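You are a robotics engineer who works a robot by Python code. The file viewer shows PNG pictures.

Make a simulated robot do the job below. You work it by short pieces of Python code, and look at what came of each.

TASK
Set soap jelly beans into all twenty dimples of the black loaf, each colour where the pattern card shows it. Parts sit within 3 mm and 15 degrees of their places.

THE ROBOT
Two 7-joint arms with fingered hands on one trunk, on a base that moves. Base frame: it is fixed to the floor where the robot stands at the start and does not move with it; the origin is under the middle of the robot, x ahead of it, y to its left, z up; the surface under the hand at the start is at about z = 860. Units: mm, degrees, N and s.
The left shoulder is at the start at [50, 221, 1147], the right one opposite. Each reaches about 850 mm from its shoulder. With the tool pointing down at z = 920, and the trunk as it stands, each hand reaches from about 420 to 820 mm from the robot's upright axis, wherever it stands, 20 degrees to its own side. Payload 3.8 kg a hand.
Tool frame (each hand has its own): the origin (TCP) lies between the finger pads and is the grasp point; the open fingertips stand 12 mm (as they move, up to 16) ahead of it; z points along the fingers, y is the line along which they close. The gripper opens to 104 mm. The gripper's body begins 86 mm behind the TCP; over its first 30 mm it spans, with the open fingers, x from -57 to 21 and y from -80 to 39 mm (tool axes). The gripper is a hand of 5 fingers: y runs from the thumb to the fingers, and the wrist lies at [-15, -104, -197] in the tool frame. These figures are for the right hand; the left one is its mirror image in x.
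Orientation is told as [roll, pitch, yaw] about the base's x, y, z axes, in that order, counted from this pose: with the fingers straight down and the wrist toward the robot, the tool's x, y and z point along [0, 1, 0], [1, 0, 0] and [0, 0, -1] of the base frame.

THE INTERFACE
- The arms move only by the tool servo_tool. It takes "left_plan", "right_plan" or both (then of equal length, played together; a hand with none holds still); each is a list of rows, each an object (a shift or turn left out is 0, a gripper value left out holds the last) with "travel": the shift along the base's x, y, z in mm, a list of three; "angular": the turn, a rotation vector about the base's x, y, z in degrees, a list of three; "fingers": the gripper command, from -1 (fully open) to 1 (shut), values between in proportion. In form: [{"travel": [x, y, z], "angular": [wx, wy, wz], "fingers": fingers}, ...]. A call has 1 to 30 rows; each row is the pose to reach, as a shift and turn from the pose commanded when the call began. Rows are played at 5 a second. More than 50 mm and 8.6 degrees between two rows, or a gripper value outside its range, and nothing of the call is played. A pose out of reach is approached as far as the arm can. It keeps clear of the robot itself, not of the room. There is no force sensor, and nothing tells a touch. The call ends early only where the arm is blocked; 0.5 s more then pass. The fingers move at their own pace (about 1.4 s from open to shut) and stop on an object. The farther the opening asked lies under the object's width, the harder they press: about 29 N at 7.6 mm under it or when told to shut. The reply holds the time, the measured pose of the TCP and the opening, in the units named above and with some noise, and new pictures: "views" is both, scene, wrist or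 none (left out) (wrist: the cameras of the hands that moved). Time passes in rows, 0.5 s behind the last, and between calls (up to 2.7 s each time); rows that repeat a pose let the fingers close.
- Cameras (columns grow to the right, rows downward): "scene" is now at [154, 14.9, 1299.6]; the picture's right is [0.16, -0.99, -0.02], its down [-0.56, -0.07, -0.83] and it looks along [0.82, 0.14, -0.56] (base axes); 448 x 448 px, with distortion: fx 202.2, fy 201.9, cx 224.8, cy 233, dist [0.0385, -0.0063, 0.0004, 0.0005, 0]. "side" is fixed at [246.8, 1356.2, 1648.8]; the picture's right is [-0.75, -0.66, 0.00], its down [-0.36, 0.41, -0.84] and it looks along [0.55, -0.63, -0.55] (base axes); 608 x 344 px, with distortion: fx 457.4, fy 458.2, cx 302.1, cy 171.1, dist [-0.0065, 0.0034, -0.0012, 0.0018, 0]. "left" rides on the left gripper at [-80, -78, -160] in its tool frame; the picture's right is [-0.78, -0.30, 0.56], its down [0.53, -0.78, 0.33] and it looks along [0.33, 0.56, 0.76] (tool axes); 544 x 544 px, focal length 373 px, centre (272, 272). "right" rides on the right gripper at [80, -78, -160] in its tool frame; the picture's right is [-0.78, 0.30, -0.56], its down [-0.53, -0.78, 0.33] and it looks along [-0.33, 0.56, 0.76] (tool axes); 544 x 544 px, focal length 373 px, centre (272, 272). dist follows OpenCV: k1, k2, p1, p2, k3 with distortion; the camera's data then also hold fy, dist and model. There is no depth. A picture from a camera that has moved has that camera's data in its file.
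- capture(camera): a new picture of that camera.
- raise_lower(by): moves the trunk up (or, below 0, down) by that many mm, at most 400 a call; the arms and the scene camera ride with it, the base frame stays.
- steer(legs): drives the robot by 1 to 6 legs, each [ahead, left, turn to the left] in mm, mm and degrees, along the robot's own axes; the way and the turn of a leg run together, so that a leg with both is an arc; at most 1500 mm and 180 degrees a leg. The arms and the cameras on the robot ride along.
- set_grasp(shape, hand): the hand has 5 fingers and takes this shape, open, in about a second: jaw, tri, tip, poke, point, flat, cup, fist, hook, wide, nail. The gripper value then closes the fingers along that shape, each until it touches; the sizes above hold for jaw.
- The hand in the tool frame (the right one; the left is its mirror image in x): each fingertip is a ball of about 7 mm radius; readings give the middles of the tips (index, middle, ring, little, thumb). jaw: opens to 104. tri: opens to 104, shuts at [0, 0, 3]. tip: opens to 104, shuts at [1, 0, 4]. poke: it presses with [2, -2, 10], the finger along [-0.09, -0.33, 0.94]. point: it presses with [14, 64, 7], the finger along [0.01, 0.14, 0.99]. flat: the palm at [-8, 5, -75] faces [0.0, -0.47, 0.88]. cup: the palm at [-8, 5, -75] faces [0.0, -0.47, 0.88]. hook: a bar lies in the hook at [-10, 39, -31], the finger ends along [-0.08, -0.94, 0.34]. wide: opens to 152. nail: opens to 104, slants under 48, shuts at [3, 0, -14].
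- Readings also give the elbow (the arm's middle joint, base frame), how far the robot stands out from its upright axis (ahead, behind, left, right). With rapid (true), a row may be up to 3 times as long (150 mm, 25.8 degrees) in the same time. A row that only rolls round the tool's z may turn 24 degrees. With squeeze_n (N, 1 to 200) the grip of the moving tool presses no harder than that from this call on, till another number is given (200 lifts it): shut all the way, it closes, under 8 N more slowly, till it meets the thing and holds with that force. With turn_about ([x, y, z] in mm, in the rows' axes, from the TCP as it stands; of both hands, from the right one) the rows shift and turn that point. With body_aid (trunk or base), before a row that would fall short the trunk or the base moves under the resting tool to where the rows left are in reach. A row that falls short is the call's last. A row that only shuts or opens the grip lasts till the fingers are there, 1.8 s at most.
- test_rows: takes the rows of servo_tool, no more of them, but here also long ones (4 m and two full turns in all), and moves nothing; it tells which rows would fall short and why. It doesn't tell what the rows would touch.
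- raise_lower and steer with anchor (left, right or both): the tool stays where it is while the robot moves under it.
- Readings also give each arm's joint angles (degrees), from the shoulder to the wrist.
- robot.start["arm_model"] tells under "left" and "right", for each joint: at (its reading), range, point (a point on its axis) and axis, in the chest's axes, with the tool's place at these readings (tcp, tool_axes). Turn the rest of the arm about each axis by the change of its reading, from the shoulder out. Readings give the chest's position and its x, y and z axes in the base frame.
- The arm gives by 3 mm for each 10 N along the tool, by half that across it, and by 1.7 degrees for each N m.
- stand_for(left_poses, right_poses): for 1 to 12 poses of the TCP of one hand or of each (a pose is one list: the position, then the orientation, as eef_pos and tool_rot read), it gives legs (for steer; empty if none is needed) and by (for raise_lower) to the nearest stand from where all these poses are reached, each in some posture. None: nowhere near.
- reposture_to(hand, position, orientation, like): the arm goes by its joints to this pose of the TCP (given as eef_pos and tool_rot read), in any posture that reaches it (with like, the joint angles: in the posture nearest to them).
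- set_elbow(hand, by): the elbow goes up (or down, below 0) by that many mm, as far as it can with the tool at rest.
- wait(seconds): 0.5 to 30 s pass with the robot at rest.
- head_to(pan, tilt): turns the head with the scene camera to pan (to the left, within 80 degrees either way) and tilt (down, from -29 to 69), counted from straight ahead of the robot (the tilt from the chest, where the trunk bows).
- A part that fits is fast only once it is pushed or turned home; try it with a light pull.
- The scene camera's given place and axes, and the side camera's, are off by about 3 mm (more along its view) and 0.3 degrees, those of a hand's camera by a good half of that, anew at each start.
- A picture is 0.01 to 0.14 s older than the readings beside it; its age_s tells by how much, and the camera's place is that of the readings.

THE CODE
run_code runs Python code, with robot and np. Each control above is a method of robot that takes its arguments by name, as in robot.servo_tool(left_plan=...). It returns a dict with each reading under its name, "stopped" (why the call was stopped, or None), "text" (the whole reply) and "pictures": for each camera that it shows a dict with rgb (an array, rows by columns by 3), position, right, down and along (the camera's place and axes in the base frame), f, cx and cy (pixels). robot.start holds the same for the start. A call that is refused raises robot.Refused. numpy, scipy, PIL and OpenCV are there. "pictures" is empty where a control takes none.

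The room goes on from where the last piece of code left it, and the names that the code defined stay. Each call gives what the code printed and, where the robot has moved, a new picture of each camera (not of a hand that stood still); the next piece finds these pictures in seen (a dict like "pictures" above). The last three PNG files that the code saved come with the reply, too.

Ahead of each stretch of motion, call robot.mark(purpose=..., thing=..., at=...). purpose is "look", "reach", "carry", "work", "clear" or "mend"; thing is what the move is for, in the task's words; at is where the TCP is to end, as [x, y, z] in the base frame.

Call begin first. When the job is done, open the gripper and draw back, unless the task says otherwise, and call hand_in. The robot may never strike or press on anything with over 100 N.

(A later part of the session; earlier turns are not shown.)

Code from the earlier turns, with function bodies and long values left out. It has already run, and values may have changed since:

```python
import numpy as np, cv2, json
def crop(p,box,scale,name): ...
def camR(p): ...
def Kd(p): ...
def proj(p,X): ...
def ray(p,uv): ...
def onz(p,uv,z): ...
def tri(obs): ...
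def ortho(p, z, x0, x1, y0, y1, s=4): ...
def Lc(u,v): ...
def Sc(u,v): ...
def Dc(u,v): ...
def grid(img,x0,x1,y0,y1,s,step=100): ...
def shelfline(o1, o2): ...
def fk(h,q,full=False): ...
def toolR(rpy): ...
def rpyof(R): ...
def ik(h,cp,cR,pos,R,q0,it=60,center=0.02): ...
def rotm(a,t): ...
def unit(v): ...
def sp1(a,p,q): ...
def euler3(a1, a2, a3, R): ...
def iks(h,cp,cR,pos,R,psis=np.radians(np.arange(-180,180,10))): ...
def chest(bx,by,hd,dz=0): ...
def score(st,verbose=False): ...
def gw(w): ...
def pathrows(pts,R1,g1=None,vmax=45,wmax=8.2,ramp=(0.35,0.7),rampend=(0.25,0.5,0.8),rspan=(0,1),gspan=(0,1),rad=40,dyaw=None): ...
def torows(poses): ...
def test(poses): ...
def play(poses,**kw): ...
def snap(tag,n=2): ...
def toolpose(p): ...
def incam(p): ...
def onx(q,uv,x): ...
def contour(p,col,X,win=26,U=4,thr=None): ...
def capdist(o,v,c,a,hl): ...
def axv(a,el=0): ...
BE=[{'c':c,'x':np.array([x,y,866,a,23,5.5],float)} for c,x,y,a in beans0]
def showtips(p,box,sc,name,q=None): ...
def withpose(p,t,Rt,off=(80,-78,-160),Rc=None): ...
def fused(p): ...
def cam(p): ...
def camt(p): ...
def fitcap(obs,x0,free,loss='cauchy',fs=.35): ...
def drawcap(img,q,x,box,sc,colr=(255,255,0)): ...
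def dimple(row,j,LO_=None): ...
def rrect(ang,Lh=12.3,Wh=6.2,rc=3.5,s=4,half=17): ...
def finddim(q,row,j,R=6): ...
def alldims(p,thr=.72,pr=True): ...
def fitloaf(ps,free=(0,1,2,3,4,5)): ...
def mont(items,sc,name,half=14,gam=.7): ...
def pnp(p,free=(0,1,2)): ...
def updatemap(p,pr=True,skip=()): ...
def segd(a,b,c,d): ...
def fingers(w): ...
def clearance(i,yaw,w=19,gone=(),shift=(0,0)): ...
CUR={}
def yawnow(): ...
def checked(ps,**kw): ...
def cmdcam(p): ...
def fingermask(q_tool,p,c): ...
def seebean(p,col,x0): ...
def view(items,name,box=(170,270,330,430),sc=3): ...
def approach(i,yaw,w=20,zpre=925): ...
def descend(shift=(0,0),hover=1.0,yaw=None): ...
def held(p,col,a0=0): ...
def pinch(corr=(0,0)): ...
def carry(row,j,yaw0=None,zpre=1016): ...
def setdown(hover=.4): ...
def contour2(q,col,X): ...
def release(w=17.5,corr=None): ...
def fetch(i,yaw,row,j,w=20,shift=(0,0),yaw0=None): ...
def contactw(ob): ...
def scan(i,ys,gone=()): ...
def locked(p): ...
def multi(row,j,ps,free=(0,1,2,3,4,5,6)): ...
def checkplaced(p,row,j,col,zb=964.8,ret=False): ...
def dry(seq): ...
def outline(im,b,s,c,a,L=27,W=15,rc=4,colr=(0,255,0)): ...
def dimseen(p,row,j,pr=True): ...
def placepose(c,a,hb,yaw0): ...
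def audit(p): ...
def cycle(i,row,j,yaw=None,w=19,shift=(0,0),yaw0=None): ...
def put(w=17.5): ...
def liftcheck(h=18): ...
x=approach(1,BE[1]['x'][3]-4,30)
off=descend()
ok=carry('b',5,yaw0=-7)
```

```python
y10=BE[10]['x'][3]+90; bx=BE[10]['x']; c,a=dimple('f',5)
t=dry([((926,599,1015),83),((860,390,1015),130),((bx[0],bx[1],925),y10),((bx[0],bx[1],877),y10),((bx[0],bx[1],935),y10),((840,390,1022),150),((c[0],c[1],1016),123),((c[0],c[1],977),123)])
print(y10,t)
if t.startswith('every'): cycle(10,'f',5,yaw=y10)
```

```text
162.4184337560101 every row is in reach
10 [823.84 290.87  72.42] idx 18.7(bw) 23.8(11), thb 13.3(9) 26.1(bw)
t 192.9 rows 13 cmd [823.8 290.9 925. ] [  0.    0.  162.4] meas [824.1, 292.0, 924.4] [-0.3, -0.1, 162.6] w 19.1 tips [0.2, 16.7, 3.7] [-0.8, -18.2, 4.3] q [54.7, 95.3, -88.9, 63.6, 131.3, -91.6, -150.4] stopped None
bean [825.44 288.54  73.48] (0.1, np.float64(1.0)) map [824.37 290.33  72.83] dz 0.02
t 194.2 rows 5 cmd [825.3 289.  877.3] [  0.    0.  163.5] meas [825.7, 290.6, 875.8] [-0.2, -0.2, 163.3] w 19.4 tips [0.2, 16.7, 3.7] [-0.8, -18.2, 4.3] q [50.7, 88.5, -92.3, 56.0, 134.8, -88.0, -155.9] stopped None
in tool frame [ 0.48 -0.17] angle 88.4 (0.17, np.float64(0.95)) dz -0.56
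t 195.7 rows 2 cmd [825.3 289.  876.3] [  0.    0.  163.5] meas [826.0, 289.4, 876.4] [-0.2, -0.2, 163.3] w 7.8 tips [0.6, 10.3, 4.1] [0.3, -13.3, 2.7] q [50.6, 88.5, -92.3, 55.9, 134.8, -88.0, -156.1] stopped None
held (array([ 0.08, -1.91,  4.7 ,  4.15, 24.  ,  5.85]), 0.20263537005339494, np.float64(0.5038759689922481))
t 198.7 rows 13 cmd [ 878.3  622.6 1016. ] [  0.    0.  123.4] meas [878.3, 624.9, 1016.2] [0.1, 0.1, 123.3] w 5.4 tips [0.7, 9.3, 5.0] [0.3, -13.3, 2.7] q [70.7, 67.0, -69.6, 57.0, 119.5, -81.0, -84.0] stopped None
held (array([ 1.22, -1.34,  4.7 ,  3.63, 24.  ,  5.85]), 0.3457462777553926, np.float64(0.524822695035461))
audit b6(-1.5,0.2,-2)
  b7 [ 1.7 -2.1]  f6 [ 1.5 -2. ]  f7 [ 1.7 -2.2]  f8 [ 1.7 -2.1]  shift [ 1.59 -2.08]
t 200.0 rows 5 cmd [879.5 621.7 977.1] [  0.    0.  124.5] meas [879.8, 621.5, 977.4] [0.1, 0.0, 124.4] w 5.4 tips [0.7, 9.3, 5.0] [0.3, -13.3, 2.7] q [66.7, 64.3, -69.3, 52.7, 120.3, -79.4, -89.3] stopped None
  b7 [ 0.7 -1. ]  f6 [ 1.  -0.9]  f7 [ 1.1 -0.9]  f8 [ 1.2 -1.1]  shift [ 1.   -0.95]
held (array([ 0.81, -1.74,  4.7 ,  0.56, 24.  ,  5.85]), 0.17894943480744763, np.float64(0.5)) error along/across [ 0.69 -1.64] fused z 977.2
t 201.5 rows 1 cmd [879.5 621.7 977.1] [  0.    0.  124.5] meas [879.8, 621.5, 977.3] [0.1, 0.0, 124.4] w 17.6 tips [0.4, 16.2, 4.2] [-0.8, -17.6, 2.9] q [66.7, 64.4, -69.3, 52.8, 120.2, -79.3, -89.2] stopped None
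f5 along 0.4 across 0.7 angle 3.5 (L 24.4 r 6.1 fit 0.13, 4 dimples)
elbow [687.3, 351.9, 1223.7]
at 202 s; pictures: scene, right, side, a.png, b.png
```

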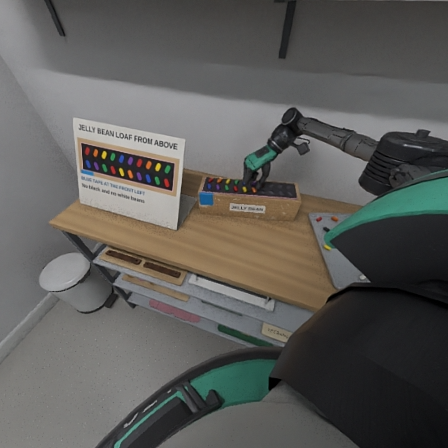

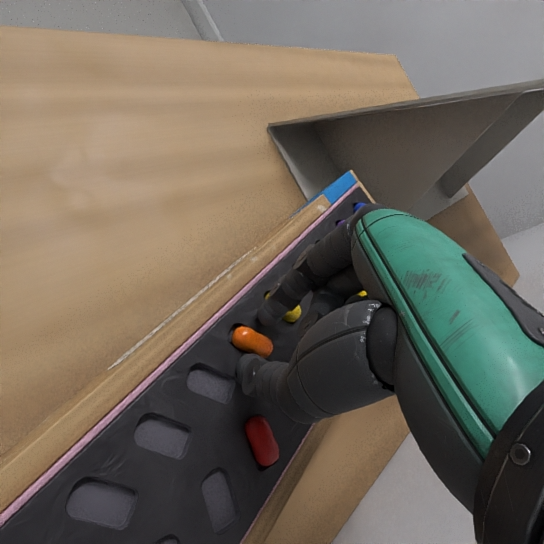

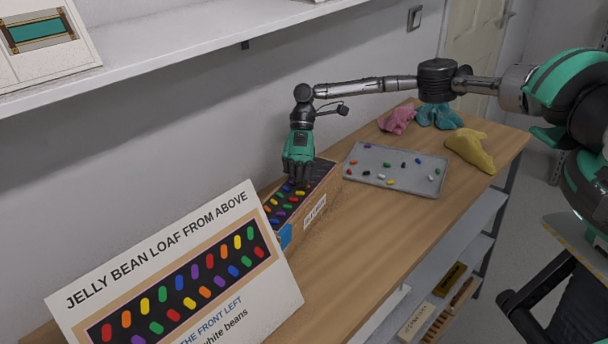

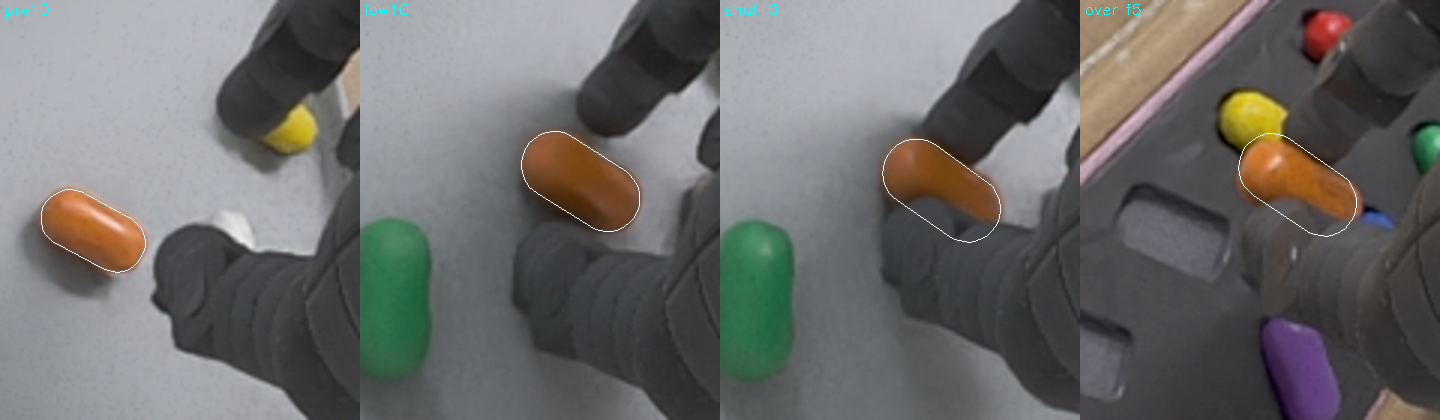

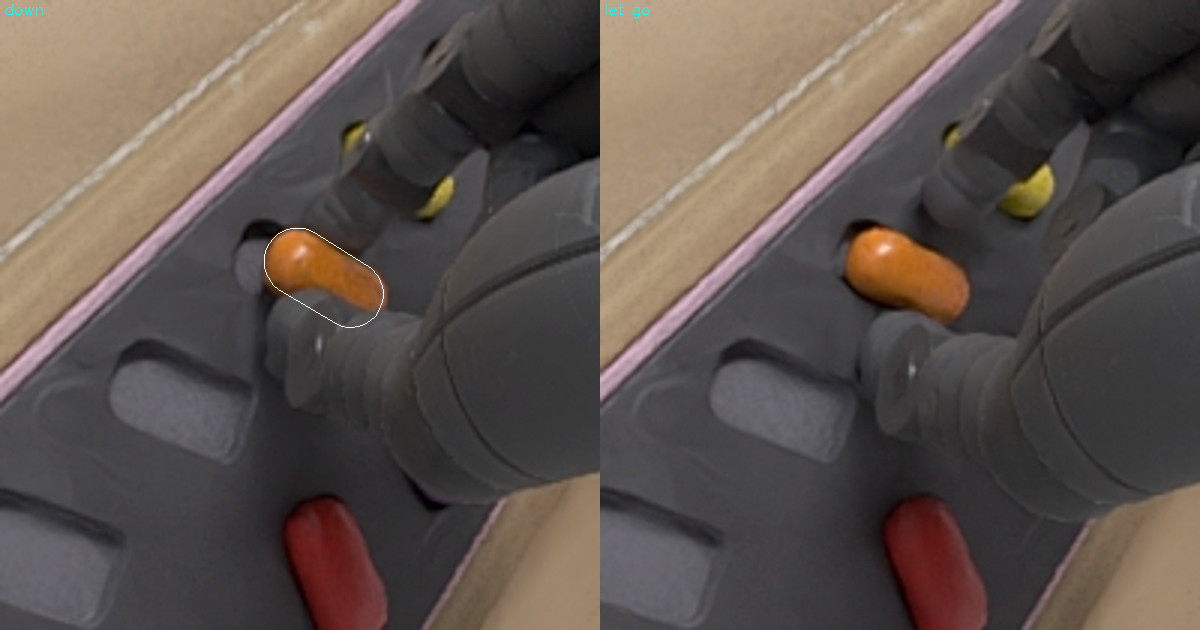

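```python
x=approach(0,BE[0]['x'][3]-13,30)
print(clearance(0,x[3]-13,30))
off=descend()
if abs(off[0])<1.5 and abs(off[1])<2.2:
    pinch(corr=(off[0] if abs(off[0])>.5 else 0,0))
view(CUR['views'],'a.png',box=(180,260,320,440))
```

```text
t 205.0 rows 15 cmd [964.3 197.9 925. ] [ 0.   0.  30.1] meas [965.6, 197.6, 923.8] [0.0, 0.0, 30.1] w 27.3 tips [0.7, 21.7, 4.1] [1.1, -22.6, 3.4] q [82.6, 109.8, -117.1, 62.4, 145.7, -31.7, -54.3] stopped None
bean [963.3  197.64  42.66] (0.08, np.float64(1.0)) map [963.96 197.65  42.86] dz -0.49
idx 3.9(rim) 15.3(rim), thb 4.3(rim) 50.8(rim)
t 206.5 rows 5 cmd [963.8 197.4 877.8] [ 0.   0.  29.7] meas [963.2, 197.2, 878.7] [-0.1, 0.0, 29.7] w 27.3 tips [0.7, 21.7, 4.1] [1.1, -22.6, 3.4] q [105.1, 108.2, -138.5, 56.2, 144.9, -30.5, -57.8] stopped None
in tool frame [-0.38  1.04] angle 12.8 (0.1, np.float64(0.94)) dz 0.4
t 207.7 rows 2 cmd [963.8 197.4 876.8] [ 0.   0.  29.7] meas [964.0, 196.9, 875.6] [-0.1, -0.1, 29.7] w 16.2 tips [0.0, 17.0, 3.9] [-0.1, -17.2, 3.6] q [105.7, 108.0, -139.1, 55.9, 145.2, -30.4, -58.1] stopped None
held (array([-0.13, -1.  ,  4.7 , 76.84, 24.  ,  5.85]), 0.08869606417910436, np.float64(0.6417910447761194))
at 208 s; pictures: scene, right, side, a.png
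```

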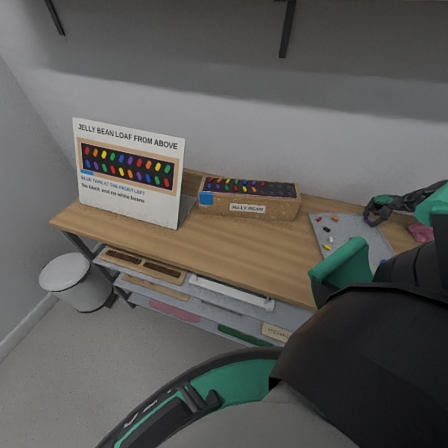

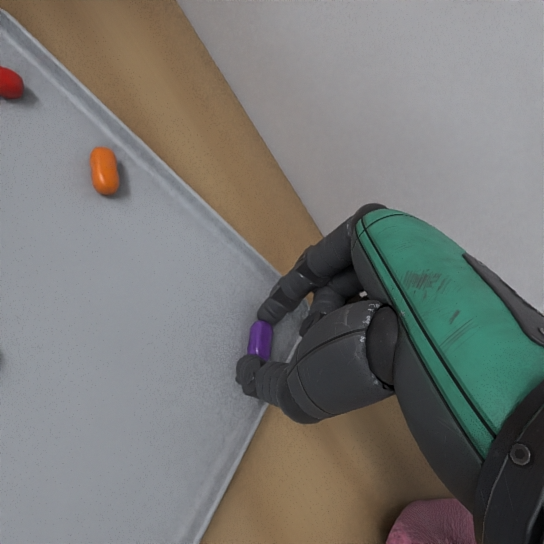

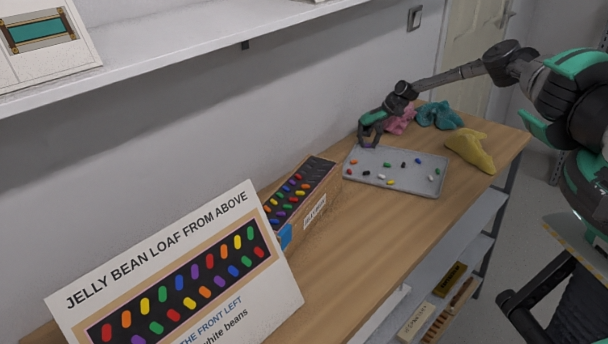

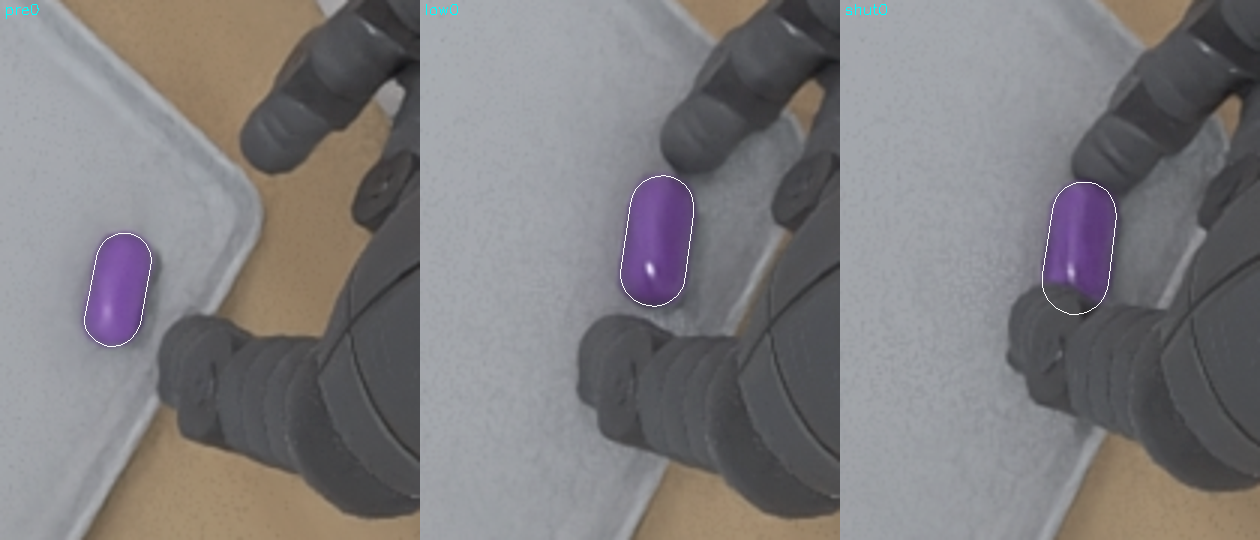

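```python
a_=CUR['hb'][3]; hh=liftcheck()
if hh is not None and abs(hh[0][3]-a_)<5:
    ok=carry('f',6,yaw0=25); audit(CUR['over'])
    view(CUR['views'][-1:],'a.png',box=(60,170,370,520))
    if ok and abs(CUR['hb'][3]-a_)<10: put(w=27)
else: view(CUR['views'][-2:],'a.png')
```

```text
t 208.7 rows 3 cmd [963.8 197.4 894.8] [ 0.   0.  29.7] meas [965.0, 196.1, 894.8] [-0.1, 0.0, 29.7] w 16.5 tips [0.0, 17.0, 3.9] [-0.1, -17.2, 3.6] q [99.5, 109.2, -131.2, 58.7, 141.4, -31.2, -54.4] stopped None
held (array([ 0.02, -1.45,  4.7 , 77.39, 24.  ,  5.85]), 0.13349709078981498, np.float64(0.6466165413533834))
held (array([ 0.02, -1.42,  4.7 , 77.17, 24.  ,  5.85]), 0.14556203168223547, np.float64(0.6492537313432836))
t 211.9 rows 14 cmd [ 887.9  589.7 1016. ] [ 0.   0.  20.5] meas [889.2, 590.2, 1016.0] [-0.1, 0.0, 20.8] w 16.5 tips [0.0, 17.0, 3.9] [-0.1, -17.2, 3.6] q [53.7, 88.1, -61.3, 104.4, 54.0, -59.9, 61.4] stopped None
held (array([ 0.53, -1.39,  4.7 , 75.86, 24.  ,  5.85]), 0.11885831476220776, np.float64(0.6592592592592592))
audit b3(1.2,0.5,2) f3(1.4,-0.2,3) b4(1.5,0.4,-1) f4(0.4,-0.8,2) b5(0.5,-0.2,-4) b6(-0.3,-0.5,0) f5(1.3,-1.6,5)
  f6 [-0.2  0.6]  shift [-0.24  0.64]
t 213.1 rows 5 cmd [886.2 590.8 977.1] [ 0.   0.  19.2] meas [885.9, 591.8, 976.9] [-0.2, 0.0, 19.3] w 16.4 tips [0.0, 17.0, 3.9] [-0.1, -17.2, 3.6] q [50.5, 85.8, -63.5, 102.8, 49.1, -57.0, 66.7] stopped None
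  shift [0. 0.]
held (array([ 0.15, -0.74,  4.7 , 73.35, 24.  ,  5.85]), 0.1276401535513494, np.float64(0.656934306569343)) error along/across [ 0.44 -0.92] fused z 977.3
t 214.5 rows 1 cmd [886.2 590.8 977.1] [ 0.   0.  19.2] meas [885.6, 591.8, 976.8] [-0.2, 0.0, 19.3] w 27.8 tips [-0.4, 23.2, 4.4] [-0.7, -22.7, 2.5] q [50.5, 85.8, -63.5, 102.9, 49.1, -57.0, 66.7] stopped None
f6 along 0.9 across -1.8 angle 2.1 (L 25.3 r 6.0 fit 0.13, 0 dimples)
at 215 s; pictures: scene, right, side, a.png, b.png
```

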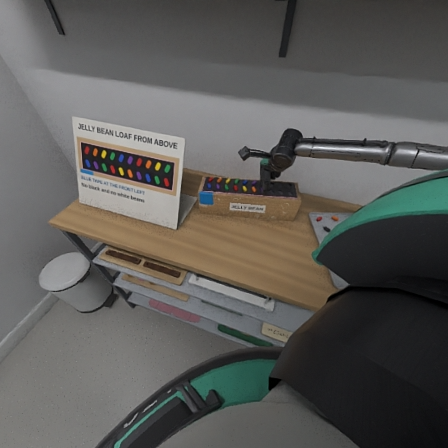

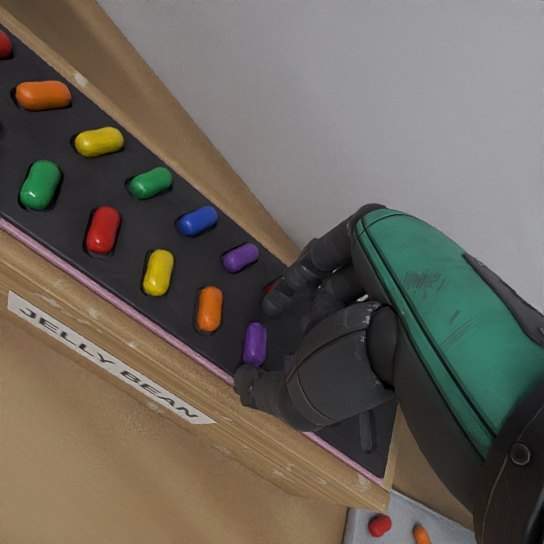

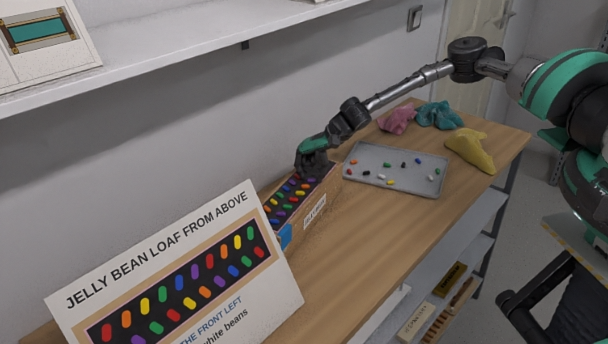

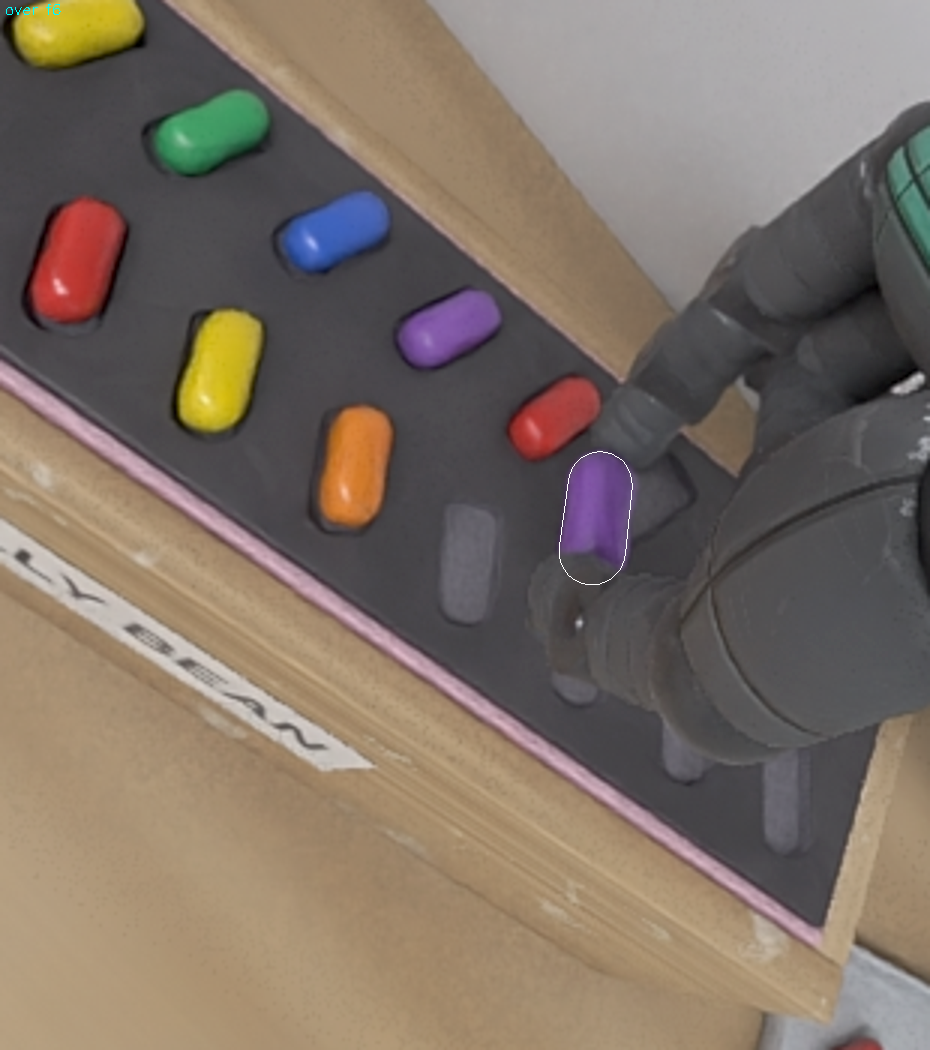

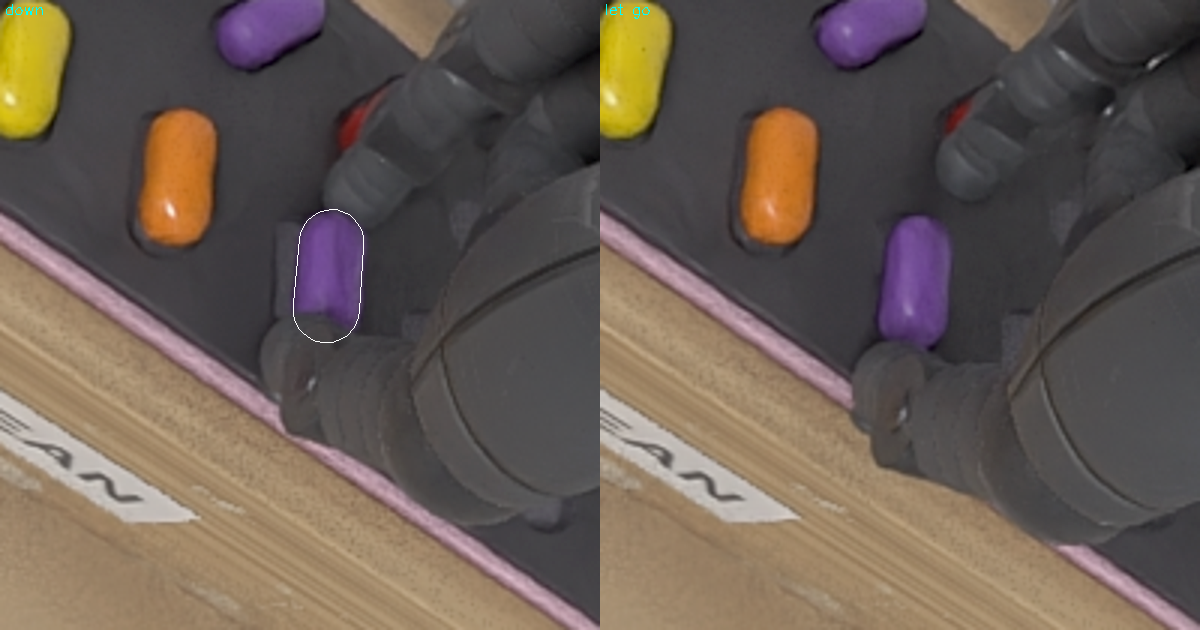

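```python
cycle(3,'b',7,yaw=BE[3]['x'][3]-90,w=18.5)
```

```text
3 [939.29 311.97  65.86] idx 2.6(rim) 53.2(4), thb 28.1(rim) 28.2(4)
t 217.1 rows 11 cmd [939.3 312.  925. ] [  0.    0.  -24.1] meas [941.1, 313.3, 923.4] [-0.1, 0.1, -23.9] w 18.8 tips [-0.3, 15.9, 3.7] [0.0, -17.5, 2.9] q [47.8, 105.1, -83.6, 94.4, 51.7, -47.3, 97.1] stopped None
bean [939.88 311.82  65.11] (0.08, np.float64(0.87)) map [939.83 312.16  65.52] dz -0.67
t 218.4 rows 5 cmd [940.  311.3 878. ] [  0.    0.  -24.9] meas [940.4, 311.5, 877.7] [-0.1, 0.1, -24.9] w 18.8 tips [-0.3, 15.9, 3.7] [0.0, -17.5, 2.9] q [45.5, 99.2, -86.9, 89.2, 47.7, -44.0, 103.4] stopped None
in tool frame [ 0.47 -0.03] angle 90.2 (0.17, np.float64(0.94)) dz -0.23
t 219.9 rows 2 cmd [940.  311.3 877. ] [  0.    0.  -24.9] meas [940.7, 313.1, 877.1] [-0.1, 0.1, -24.9] w 7.3 tips [1.2, 9.3, 3.8] [0.3, -12.7, 3.1] q [45.4, 99.1, -86.9, 89.1, 47.5, -43.9, 103.5] stopped None
held (array([ 1.18, -2.58,  4.7 , -0.04, 24.  ,  5.85]), 0.11661073234873509, np.float64(0.4852941176470588))
t 223.8 rows 17 cmd [ 934.5  570.  1016. ] [ 0.   0.  83.4] meas [934.7, 570.0, 1014.7] [0.1, 0.0, 83.3] w 6.8 tips [1.0, 9.8, 4.2] [0.3, -12.7, 3.1] q [61.3, 81.2, -65.4, 68.8, 116.5, -57.5, -52.0] stopped None
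held (array([ 1.5 , -2.11,  4.7 , -2.17, 24.  ,  5.85]), 0.12411879322419628, np.float64(0.48175182481751827))
audit b4(-0.6,2.0,-1) f4(-0.3,1.9,3) b5(-1.2,1.0,-5) b6(0.1,1.0,-2) f5(0.7,0.9,5) f6(-0.3,0.9,3)
  b7 [ 0.7 -0.5]  b8 [ 0.8 -0.7]  b9 [ 1.1 -0.8]  f7 [ 0.5 -0.5]  f8 [ 0.5 -0.3]  f9 [ 0.5 -0.7]  shift [ 0.67 -0.55]
t 225.1 rows 5 cmd [934.1 569.6 977.1] [ 0.   0.  82.7] meas [935.5, 569.5, 977.4] [0.1, 0.1, 82.8] w 6.8 tips [0.9, 8.7, 4.6] [0.3, -12.7, 3.1] q [57.1, 79.5, -66.3, 66.8, 118.8, -53.0, -55.0] stopped None
  b9 [ 0.5 -0.4]  f7 [ 0.2 -0.2]  f8 [ 0.4 -0.1]  f9 [ 0.5 -0.3]  shift [ 0.39 -0.22]
held (array([ 1.33, -1.94,  4.7 , -0.57, 24.  ,  5.85]), 0.15726766453264185, np.float64(0.463768115942029)) error along/across [ 0.88 -0.13] fused z 977.3
t 226.6 rows 1 cmd [934.1 569.6 977.1] [ 0.   0.  82.7] meas [935.4, 569.8, 977.5] [0.1, 0.1, 82.8] w 14.0 tips [1.0, 14.7, 5.3] [0.4, -15.8, 3.5] q [57.1, 79.5, -66.3, 66.9, 118.8, -53.0, -55.0] stopped None
b7 along 0.2 across 1.5 angle -2.5 (L 24.5 r 6.1 fit 0.11, 4 dimples)
elbow [675.2, 274.7, 1238.2]
at 227 s; pictures: scene, right, side, a.png, b.png
```

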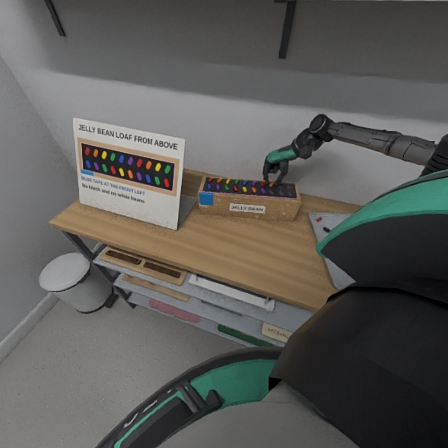

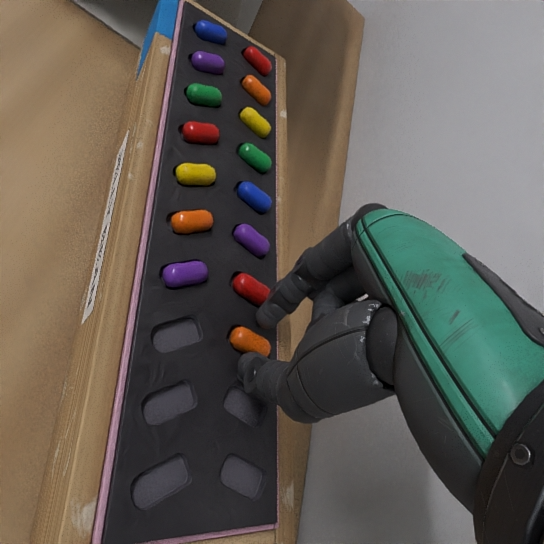

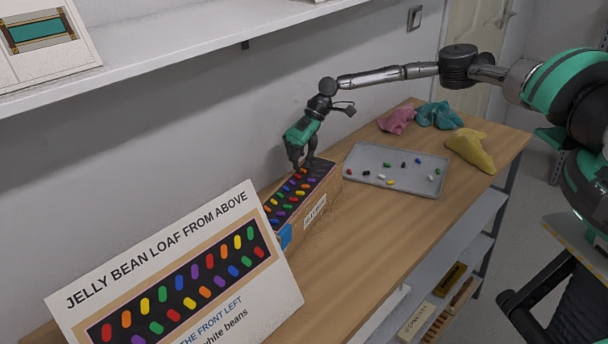

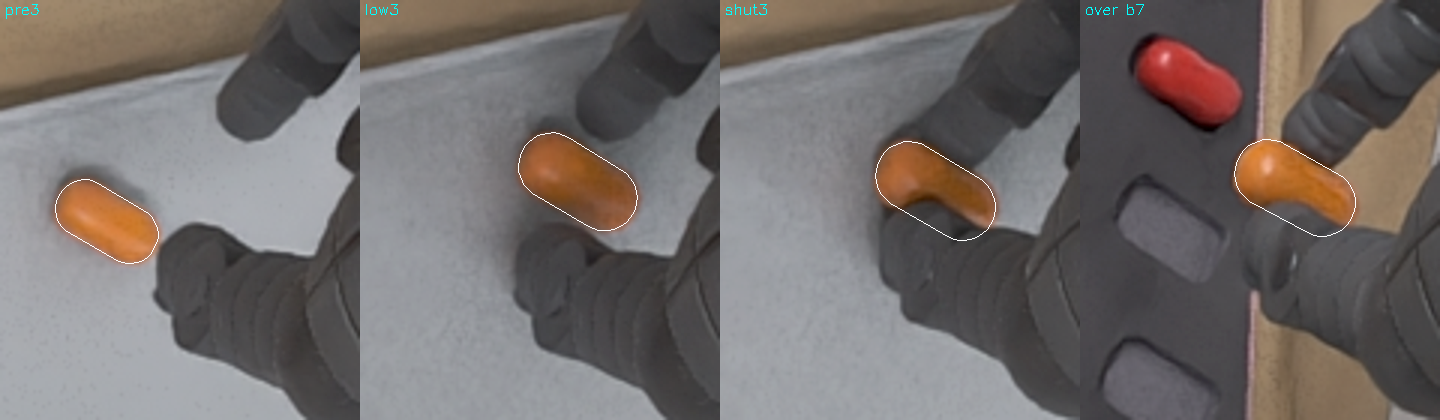

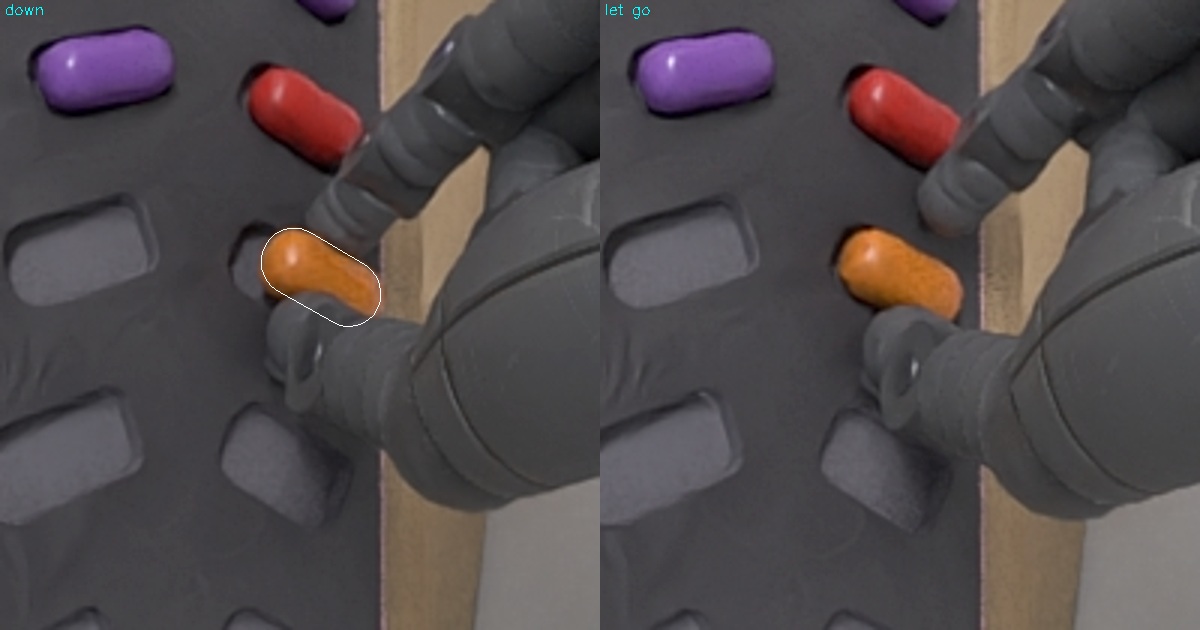

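```python
cycle(15,'f',7)
scan(11,range(-30,91,10)); scan(18,range(-60,141,10))
```

```text
15 [788.1  170.58 -24.99] idx 15.4(bw) 53.5(rim), thb 21.3(rim) 54.1(bw)
t 229.6 rows 13 cmd [788.1 170.6 925. ] [ 0.  0. 65.] meas [787.2, 171.1, 925.3] [0.0, -0.1, 65.3] w 16.9 tips [-0.4, 15.8, 5.3] [0.2, -16.8, 3.2] q [84.6, 135.7, -117.0, 85.0, 143.9, -50.9, -91.9] stopped None
  moved/updated 4 R [-3.16 -1.45  0.45]
bean [786.79 170.61 -25.28] (0.12, np.float64(0.94)) map [787.42 170.68 -25.09] dz 0.08
t 231.1 rows 5 cmd [787.3 170.7 877.2] [ 0.   0.  64.7] meas [788.0, 171.2, 876.7] [0.0, 0.0, 64.8] w 16.9 tips [-0.4, 15.8, 5.3] [0.2, -16.8, 3.2] q [90.5, 132.3, -125.6, 80.3, 145.9, -47.7, -96.3] stopped None
in tool frame [ 0.24 -0.76] angle 89.9 (0.12, np.float64(0.8)) dz -0.01
t 232.2 rows 2 cmd [787.3 170.7 876.2] [ 0.   0.  64.7] meas [787.5, 170.8, 876.2] [0.0, 0.1, 64.7] w 10.4 tips [0.9, 11.5, 3.4] [0.1, -12.4, 3.2] q [93.2, 132.8, -126.5, 79.5, 143.0, -48.3, -95.1] stopped None
held (array([ 0.8 , -0.47,  4.7 , -1.79, 24.  ,  5.85]), 0.10720871628719086, np.float64(0.5714285714285714))
t 235.6 rows 14 cmd [ 894.5  559.5 1016. ] [  0.    0.  123.4] meas [895.0, 560.0, 1014.7] [0.0, 0.1, 123.5] w 11.9 tips [0.9, 11.5, 3.4] [0.4, -11.8, 2.3] q [80.0, 74.3, -86.0, 56.7, 128.6, -81.7, -92.2] stopped None
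held (array([ 1.11,  0.55,  4.7 ,  2.84, 24.  ,  5.85]), 0.37129435878524353, np.float64(0.5571428571428572))
audit 
  b9 [ 1.6 -0.5]  f8 [ 1.4 -0.3]  f9 [ 1.5 -0.4]  shift [ 1.44 -0.37]
t 236.9 rows 5 cmd [895.2 559.5 977.2] [  0.    0.  124.2] meas [895.3, 560.4, 976.0] [0.1, 0.1, 123.9] w 12.0 tips [1.4, 11.5, 4.3] [0.4, -11.8, 2.3] q [74.7, 71.7, -85.9, 53.0, 130.9, -78.9, -96.7] stopped None
  f8 [ 1.8 -0.3]  f9 [ 2.  -0.6]  shift [ 1.88 -0.42]
held (array([ 0.75,  0.18,  4.7 , -2.18, 24.  ,  5.85]), 0.16409160279374824, np.float64(0.5144927536231884)) error along/across [ 0.42 -0.08] fused z 976.7
t 238.0 rows 1 cmd [895.2 559.5 977.2] [  0.    0.  124.2] meas [895.4, 560.3, 976.2] [0.0, 0.1, 123.9] w 17.5 tips [1.3, 13.7, 4.8] [0.3, -14.9, 2.7] q [74.8, 71.7, -85.9, 53.1, 130.9, -78.8, -96.7] stopped None
f7 along -0.1 across 0.3 angle 2.4 (L 24.5 r 6.4 fit 0.09, 1 dimples)
elbow [682.7, 319.7, 1243.3]
11 [787.7  335.47  68.57]
  yaw -30 oblique -8 w 18.8: idx 3.0(bw) 22.8(rim), thb -5.9(rim) 36.6(bw)
  yaw -20 oblique 1 w 18.5: idx 2.1(bw) 20.7(rim), thb -3.5(rim) 36.7(bw)
  yaw -10 oblique 11 w 19.0: idx 2.5(bw) 18.5(rim), thb -0.8(rim) 36.9(bw)
  yaw 0 oblique 21 w 20.4: idx 4.0(bw) 16.2(rim), thb 2.2(rim) 37.1(bw)
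  yaw 10 oblique 31 w 22.7: idx 6.5(bw) 13.5(rim), thb 5.6(rim) 37.3(bw)
  yaw 20 oblique 41 w 24.8: idx 9.6(bw) 10.2(rim), thb 9.3(rim) 37.1(bw)
  yaw 30 oblique 51 w 26.8: idx 6.2(rim) 13.1(bw), thb 13.0(rim) 36.3(bw)
  yaw 40 oblique 61 w 28.4: idx 2.0(rim) 16.7(bw), thb 16.9(rim) 34.9(bw)
  yaw 50 oblique 71 w 29.6: idx -1.9(rim) 20.4(bw), thb 20.7(rim) 32.9(bw)
  yaw 60 oblique 81 w 30.3: idx -5.3(rim) 24.0(bw), thb 24.1(rim) 30.3(bw)
  yaw 70 oblique -88 w 30.5: idx -7.7(rim) 27.4(bw), thb 26.9(rim) 27.2(bw)
  yaw 80 oblique -78 w 30.2: idx -7.3(rim) 30.4(bw), thb 23.7(bw) 29.0(rim)
  yaw 90 oblique -68 w 29.3: idx -6.5(rim) 32.9(bw), thb 19.9(bw) 30.2(rim)
18 [710.57 184.67 -50.88]
  yaw -60 oblique 80 w 30.3: idx 18.3(rim) 48.8(rim), thb 6.7(rim) 13.7(bw)
  yaw -50 oblique -89 w 30.5: idx 21.9(rim) 50.0(bw), thb 2.3(rim) 18.1(bw)
  yaw -40 oblique -79 w 30.2: idx 25.2(rim) 47.8(bw), thb -1.6(rim) 22.4(bw)
  yaw -30 oblique -69 w 29.4: idx 28.0(rim) 45.0(bw), thb -4.7(rim) 26.4(bw)
  yaw -20 oblique -59 w 28.1: idx 30.0(rim) 41.9(bw), thb -7.0(rim) 30.1(bw)
  yaw -10 oblique -49 w 26.4: idx 31.2(rim) 38.4(bw), thb -8.2(rim) 33.5(bw)
  yaw 0 oblique -39 w 24.3: idx 31.7(rim) 35.0(bw), thb -8.8(rim) 36.3(bw)
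  yaw 10 oblique -29 w 22.1: idx 31.3(rim) 31.6(bw), thb -8.6(rim) 38.7(bw)
  yaw 20 oblique -19 w 20.0: idx 28.6(bw) 30.4(rim), thb -7.9(rim) 40.6(bw)
  yaw 30 oblique -9 w 18.8: idx 25.5(bw) 29.5(rim), thb -7.3(rim) 42.3(bw)
  yaw 40 oblique 0 w 18.5: idx 22.1(bw) 28.6(rim), thb -6.3(rim) 44.0(bw)
  yaw 50 oblique 10 w 19.0: idx 18.5(bw) 27.6(rim), thb -5.2(rim) 45.7(bw)
  yaw 60 oblique 20 w 20.3: idx 14.7(bw) 26.4(rim), thb -3.8(rim) 47.5(bw)
  yaw 70 oblique 30 w 22.5: idx 11.1(bw) 25.0(rim), thb -1.9(rim) 49.4(bw)
  yaw 80 oblique 40 w 24.7: idx 8.6(bw) 23.0(rim), thb 0.7(rim) 50.5(rim)
  yaw 90 oblique 50 w 26.7: idx 7.7(bw) 20.3(rim), thb 4.2(rim) 47.3(rim)
  yaw 100 oblique 60 w 28.3: idx 9.0(bw) 17.0(rim), thb 8.2(rim) 45.2(rim)
  yaw 110 oblique 70 w 29.5: idx 12.0(bw) 13.3(rim), thb 12.4(rim) 44.2(rim)
  yaw 120 oblique 80 w 30.3: idx 9.0(rim) 16.0(bw), thb 16.4(rim) 44.5(rim)
  yaw 130 oblique -89 w 30.5: idx 4.6(rim) 20.3(bw), thb 20.3(rim) 46.1(rim)
  yaw 140 oblique -79 w 30.2: idx 0.8(rim) 24.5(bw), thb 23.9(rim) 46.9(bw)
at 238 s; pictures: scene, right, side, a.png, b.png
```

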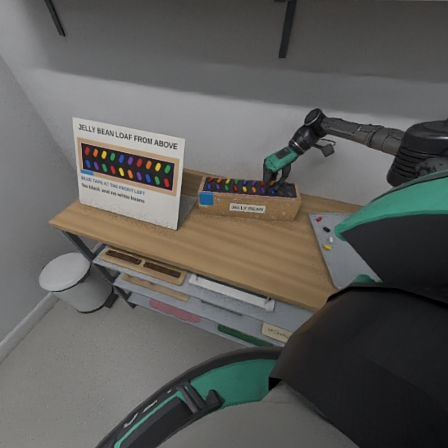

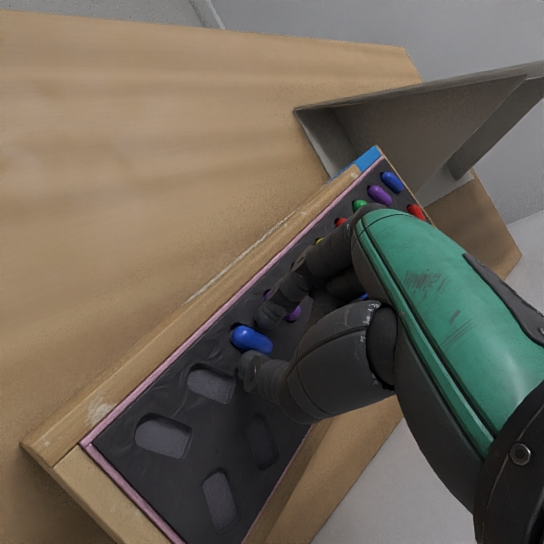

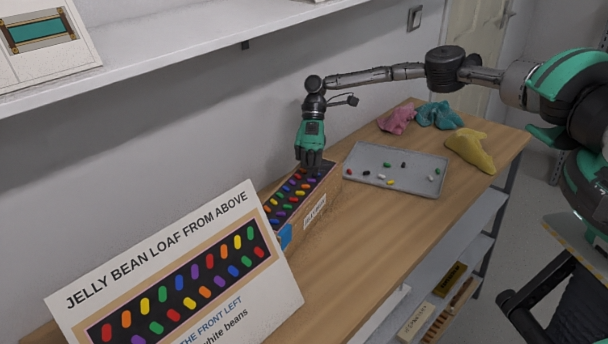

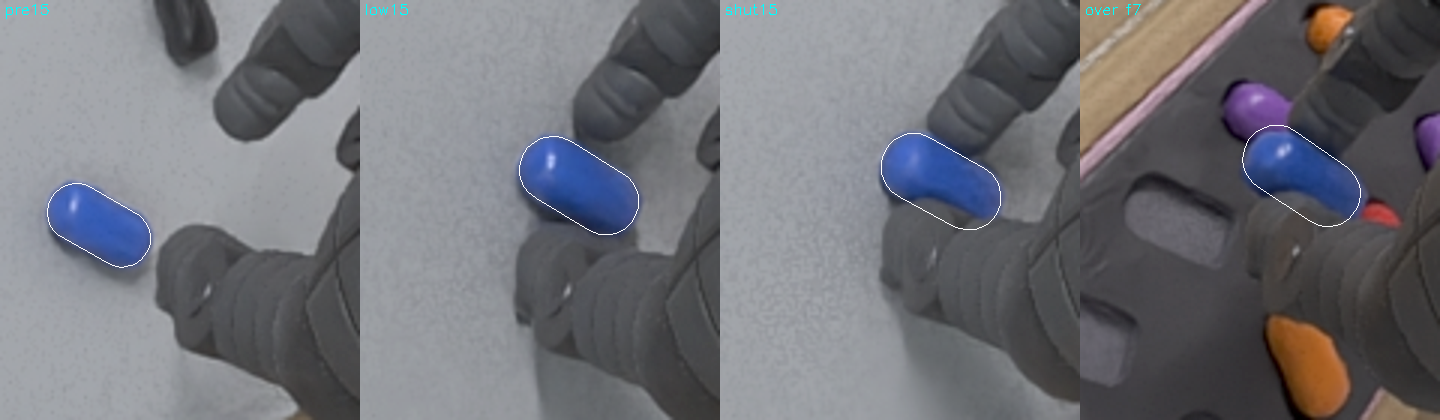

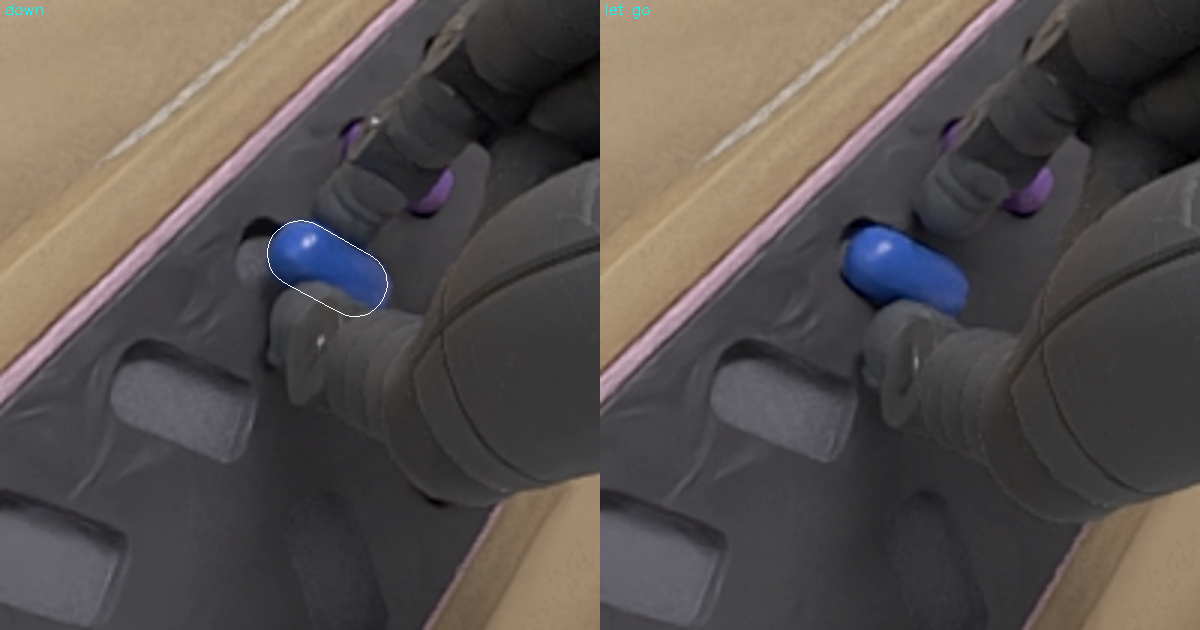

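```python
y18=BE[18]['x'][3]+180-6
x=approach(18,y18,30)
print(clearance(18,y18,30))
off=descend()
if abs(off[0])<1.5 and abs(off[1])<2.2:
    pinch(corr=(off[0] if abs(off[0])>.5 else 0,0))
view(CUR['views'],'a.png',box=(180,260,320,440))
```

```text
t 241.1 rows 13 cmd [710.6 184.7 925. ] [  0.    0.  123.1] meas [710.4, 184.2, 924.7] [-0.1, 0.1, 123.1] w 32.1 tips [-0.3, 21.9, 3.6] [-0.6, -22.8, 3.2] q [78.3, 129.2, -116.0, 86.3, 136.3, -76.5, -132.0] stopped None
bean [711.31 183.68 -51.19] (0.14, np.float64(1.0)) map [710.81 184.46 -51.  ] dz -0.21
idx 7.8(rim) 17.4(bw), thb 17.8(rim) 44.8(rim)
t 242.5 rows 5 cmd [711.5 184.2 877.5] [  0.    0.  122.8] meas [712.2, 184.3, 876.1] [-0.1, -0.1, 123.1] w 32.1 tips [-0.3, 21.9, 3.6] [-0.6, -22.8, 3.2] q [84.2, 124.4, -126.0, 80.6, 137.4, -72.8, -135.8] stopped None
in tool frame [0.35 0.07] angle 5.9 (0.12, np.float64(0.94)) dz -0.3
t 243.7 rows 2 cmd [711.5 184.2 876.5] [  0.    0.  122.8] meas [712.3, 184.6, 875.6] [-0.1, -0.1, 123.1] w 21.2 tips [-0.1, 17.3, 4.0] [-0.1, -17.1, 2.7] q [84.4, 124.3, -126.1, 80.4, 137.5, -72.8, -135.9] stopped None
held (array([ 0.86, -1.04,  4.7 , 83.76, 24.  ,  5.85]), 0.1926447296311249, np.float64(0.6296296296296297))
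at 244 s; pictures: scene, right, side, a.png
```

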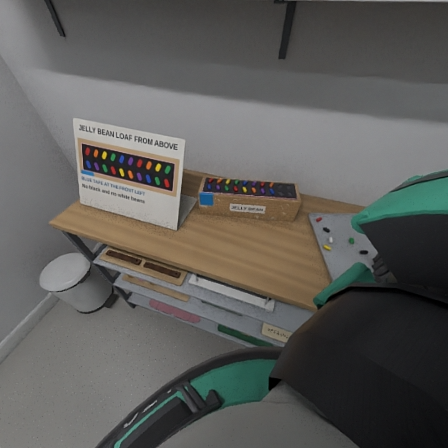

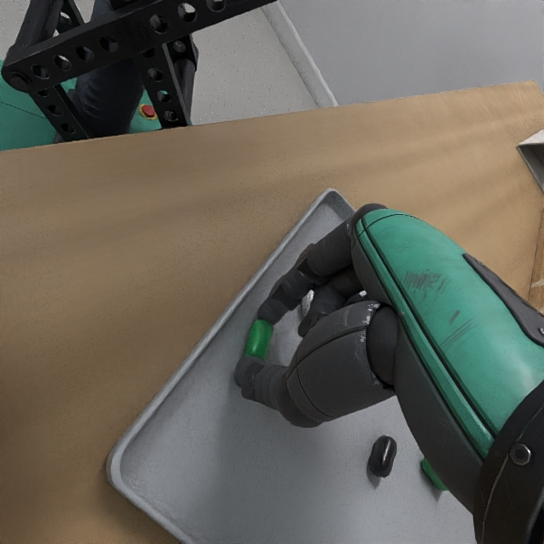

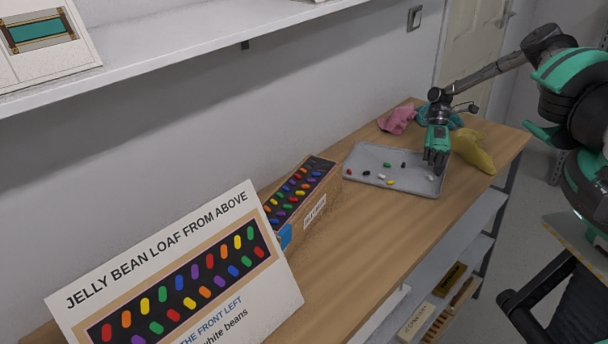

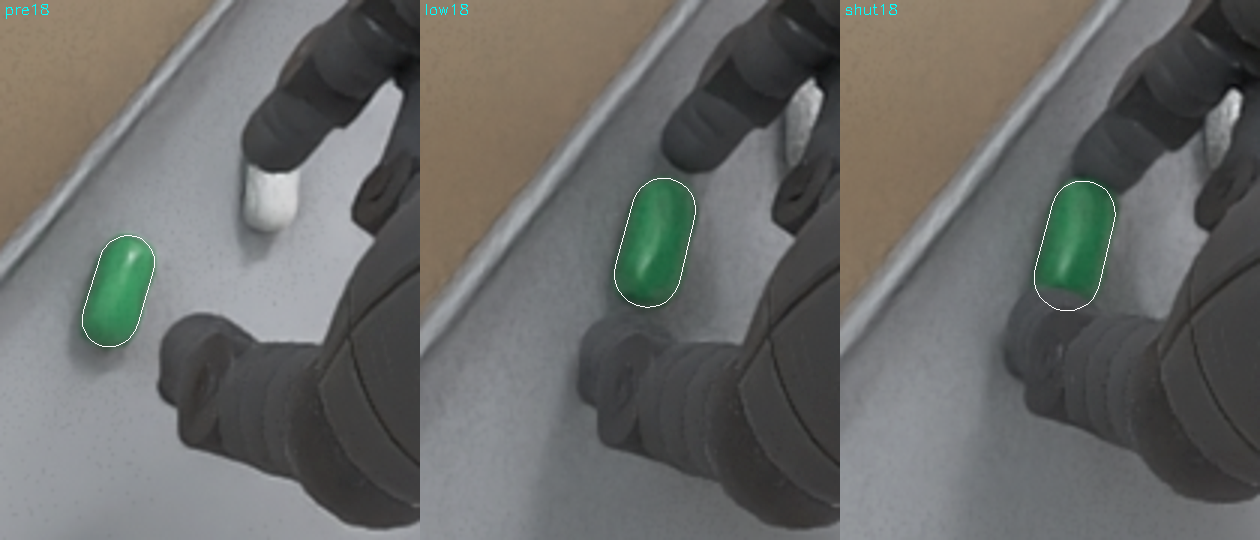

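```python
a_=CUR['hb'][3]
ok=carry('f',8,yaw0=28); audit(CUR['over'])
view(CUR['views'][-1:],'a.png',box=(60,170,370,520))
if ok and abs(CUR['hb'][3]-a_)<10: put(w=28.5)
```

```text
t 247.4 rows 16 cmd [ 902.7  526.6 1016. ] [ 0.   0.  27.1] meas [903.2, 527.4, 1015.2] [0.1, -0.1, 27.0] w 19.2 tips [-0.1, 17.3, 4.0] [-0.1, -17.1, 2.7] q [-27.5, 145.9, -31.8, 104.4, 133.9, 3.8, 27.1] stopped None
held (array([-0.11, -1.16,  4.7 , 84.9 , 24.  ,  5.85]), 0.1018225673005917, np.float64(0.6390977443609023))
audit b5(0.2,0.7,-5) b6(1.7,0.6,-2) f5(1.9,-0.4,6) f6(0.6,-0.6,2) b7(1.4,0.7,-1) f7(1.2,-1.6,5)
  f8 [0.5 0.1]  shift [0.49 0.11]
t 248.8 rows 5 cmd [901.3 528.6 977.5] [ 0.   0.  28.3] meas [901.2, 529.0, 977.5] [-0.1, 0.0, 28.3] w 19.2 tips [-0.1, 17.3, 4.0] [-0.1, -17.1, 2.7] q [-35.6, 145.4, -29.9, 102.4, 134.9, 9.2, 27.3] stopped None
  shift [0. 0.]
held (array([-0.09, -0.86,  4.7 , 82.95, 24.  ,  5.85]), 0.07070723017712854, np.float64(0.6277372262773723)) error along/across [ 0.27 -0.41] fused z 978.0
t 250.3 rows 1 cmd [901.3 528.6 977.5] [ 0.   0.  28.3] meas [901.2, 528.9, 977.6] [-0.1, 0.0, 28.3] w 27.3 tips [0.0, 21.8, 4.0] [-0.4, -23.3, 3.1] q [-35.6, 145.4, -30.0, 102.5, 134.9, 9.2, 27.3] stopped None
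f8 along 1.4 across -1.3 angle 1.3 (L 24.1 r 5.8 fit 0.10, 0 dimples)
at 250 s; pictures: scene, right, side, a.png, b.png
```

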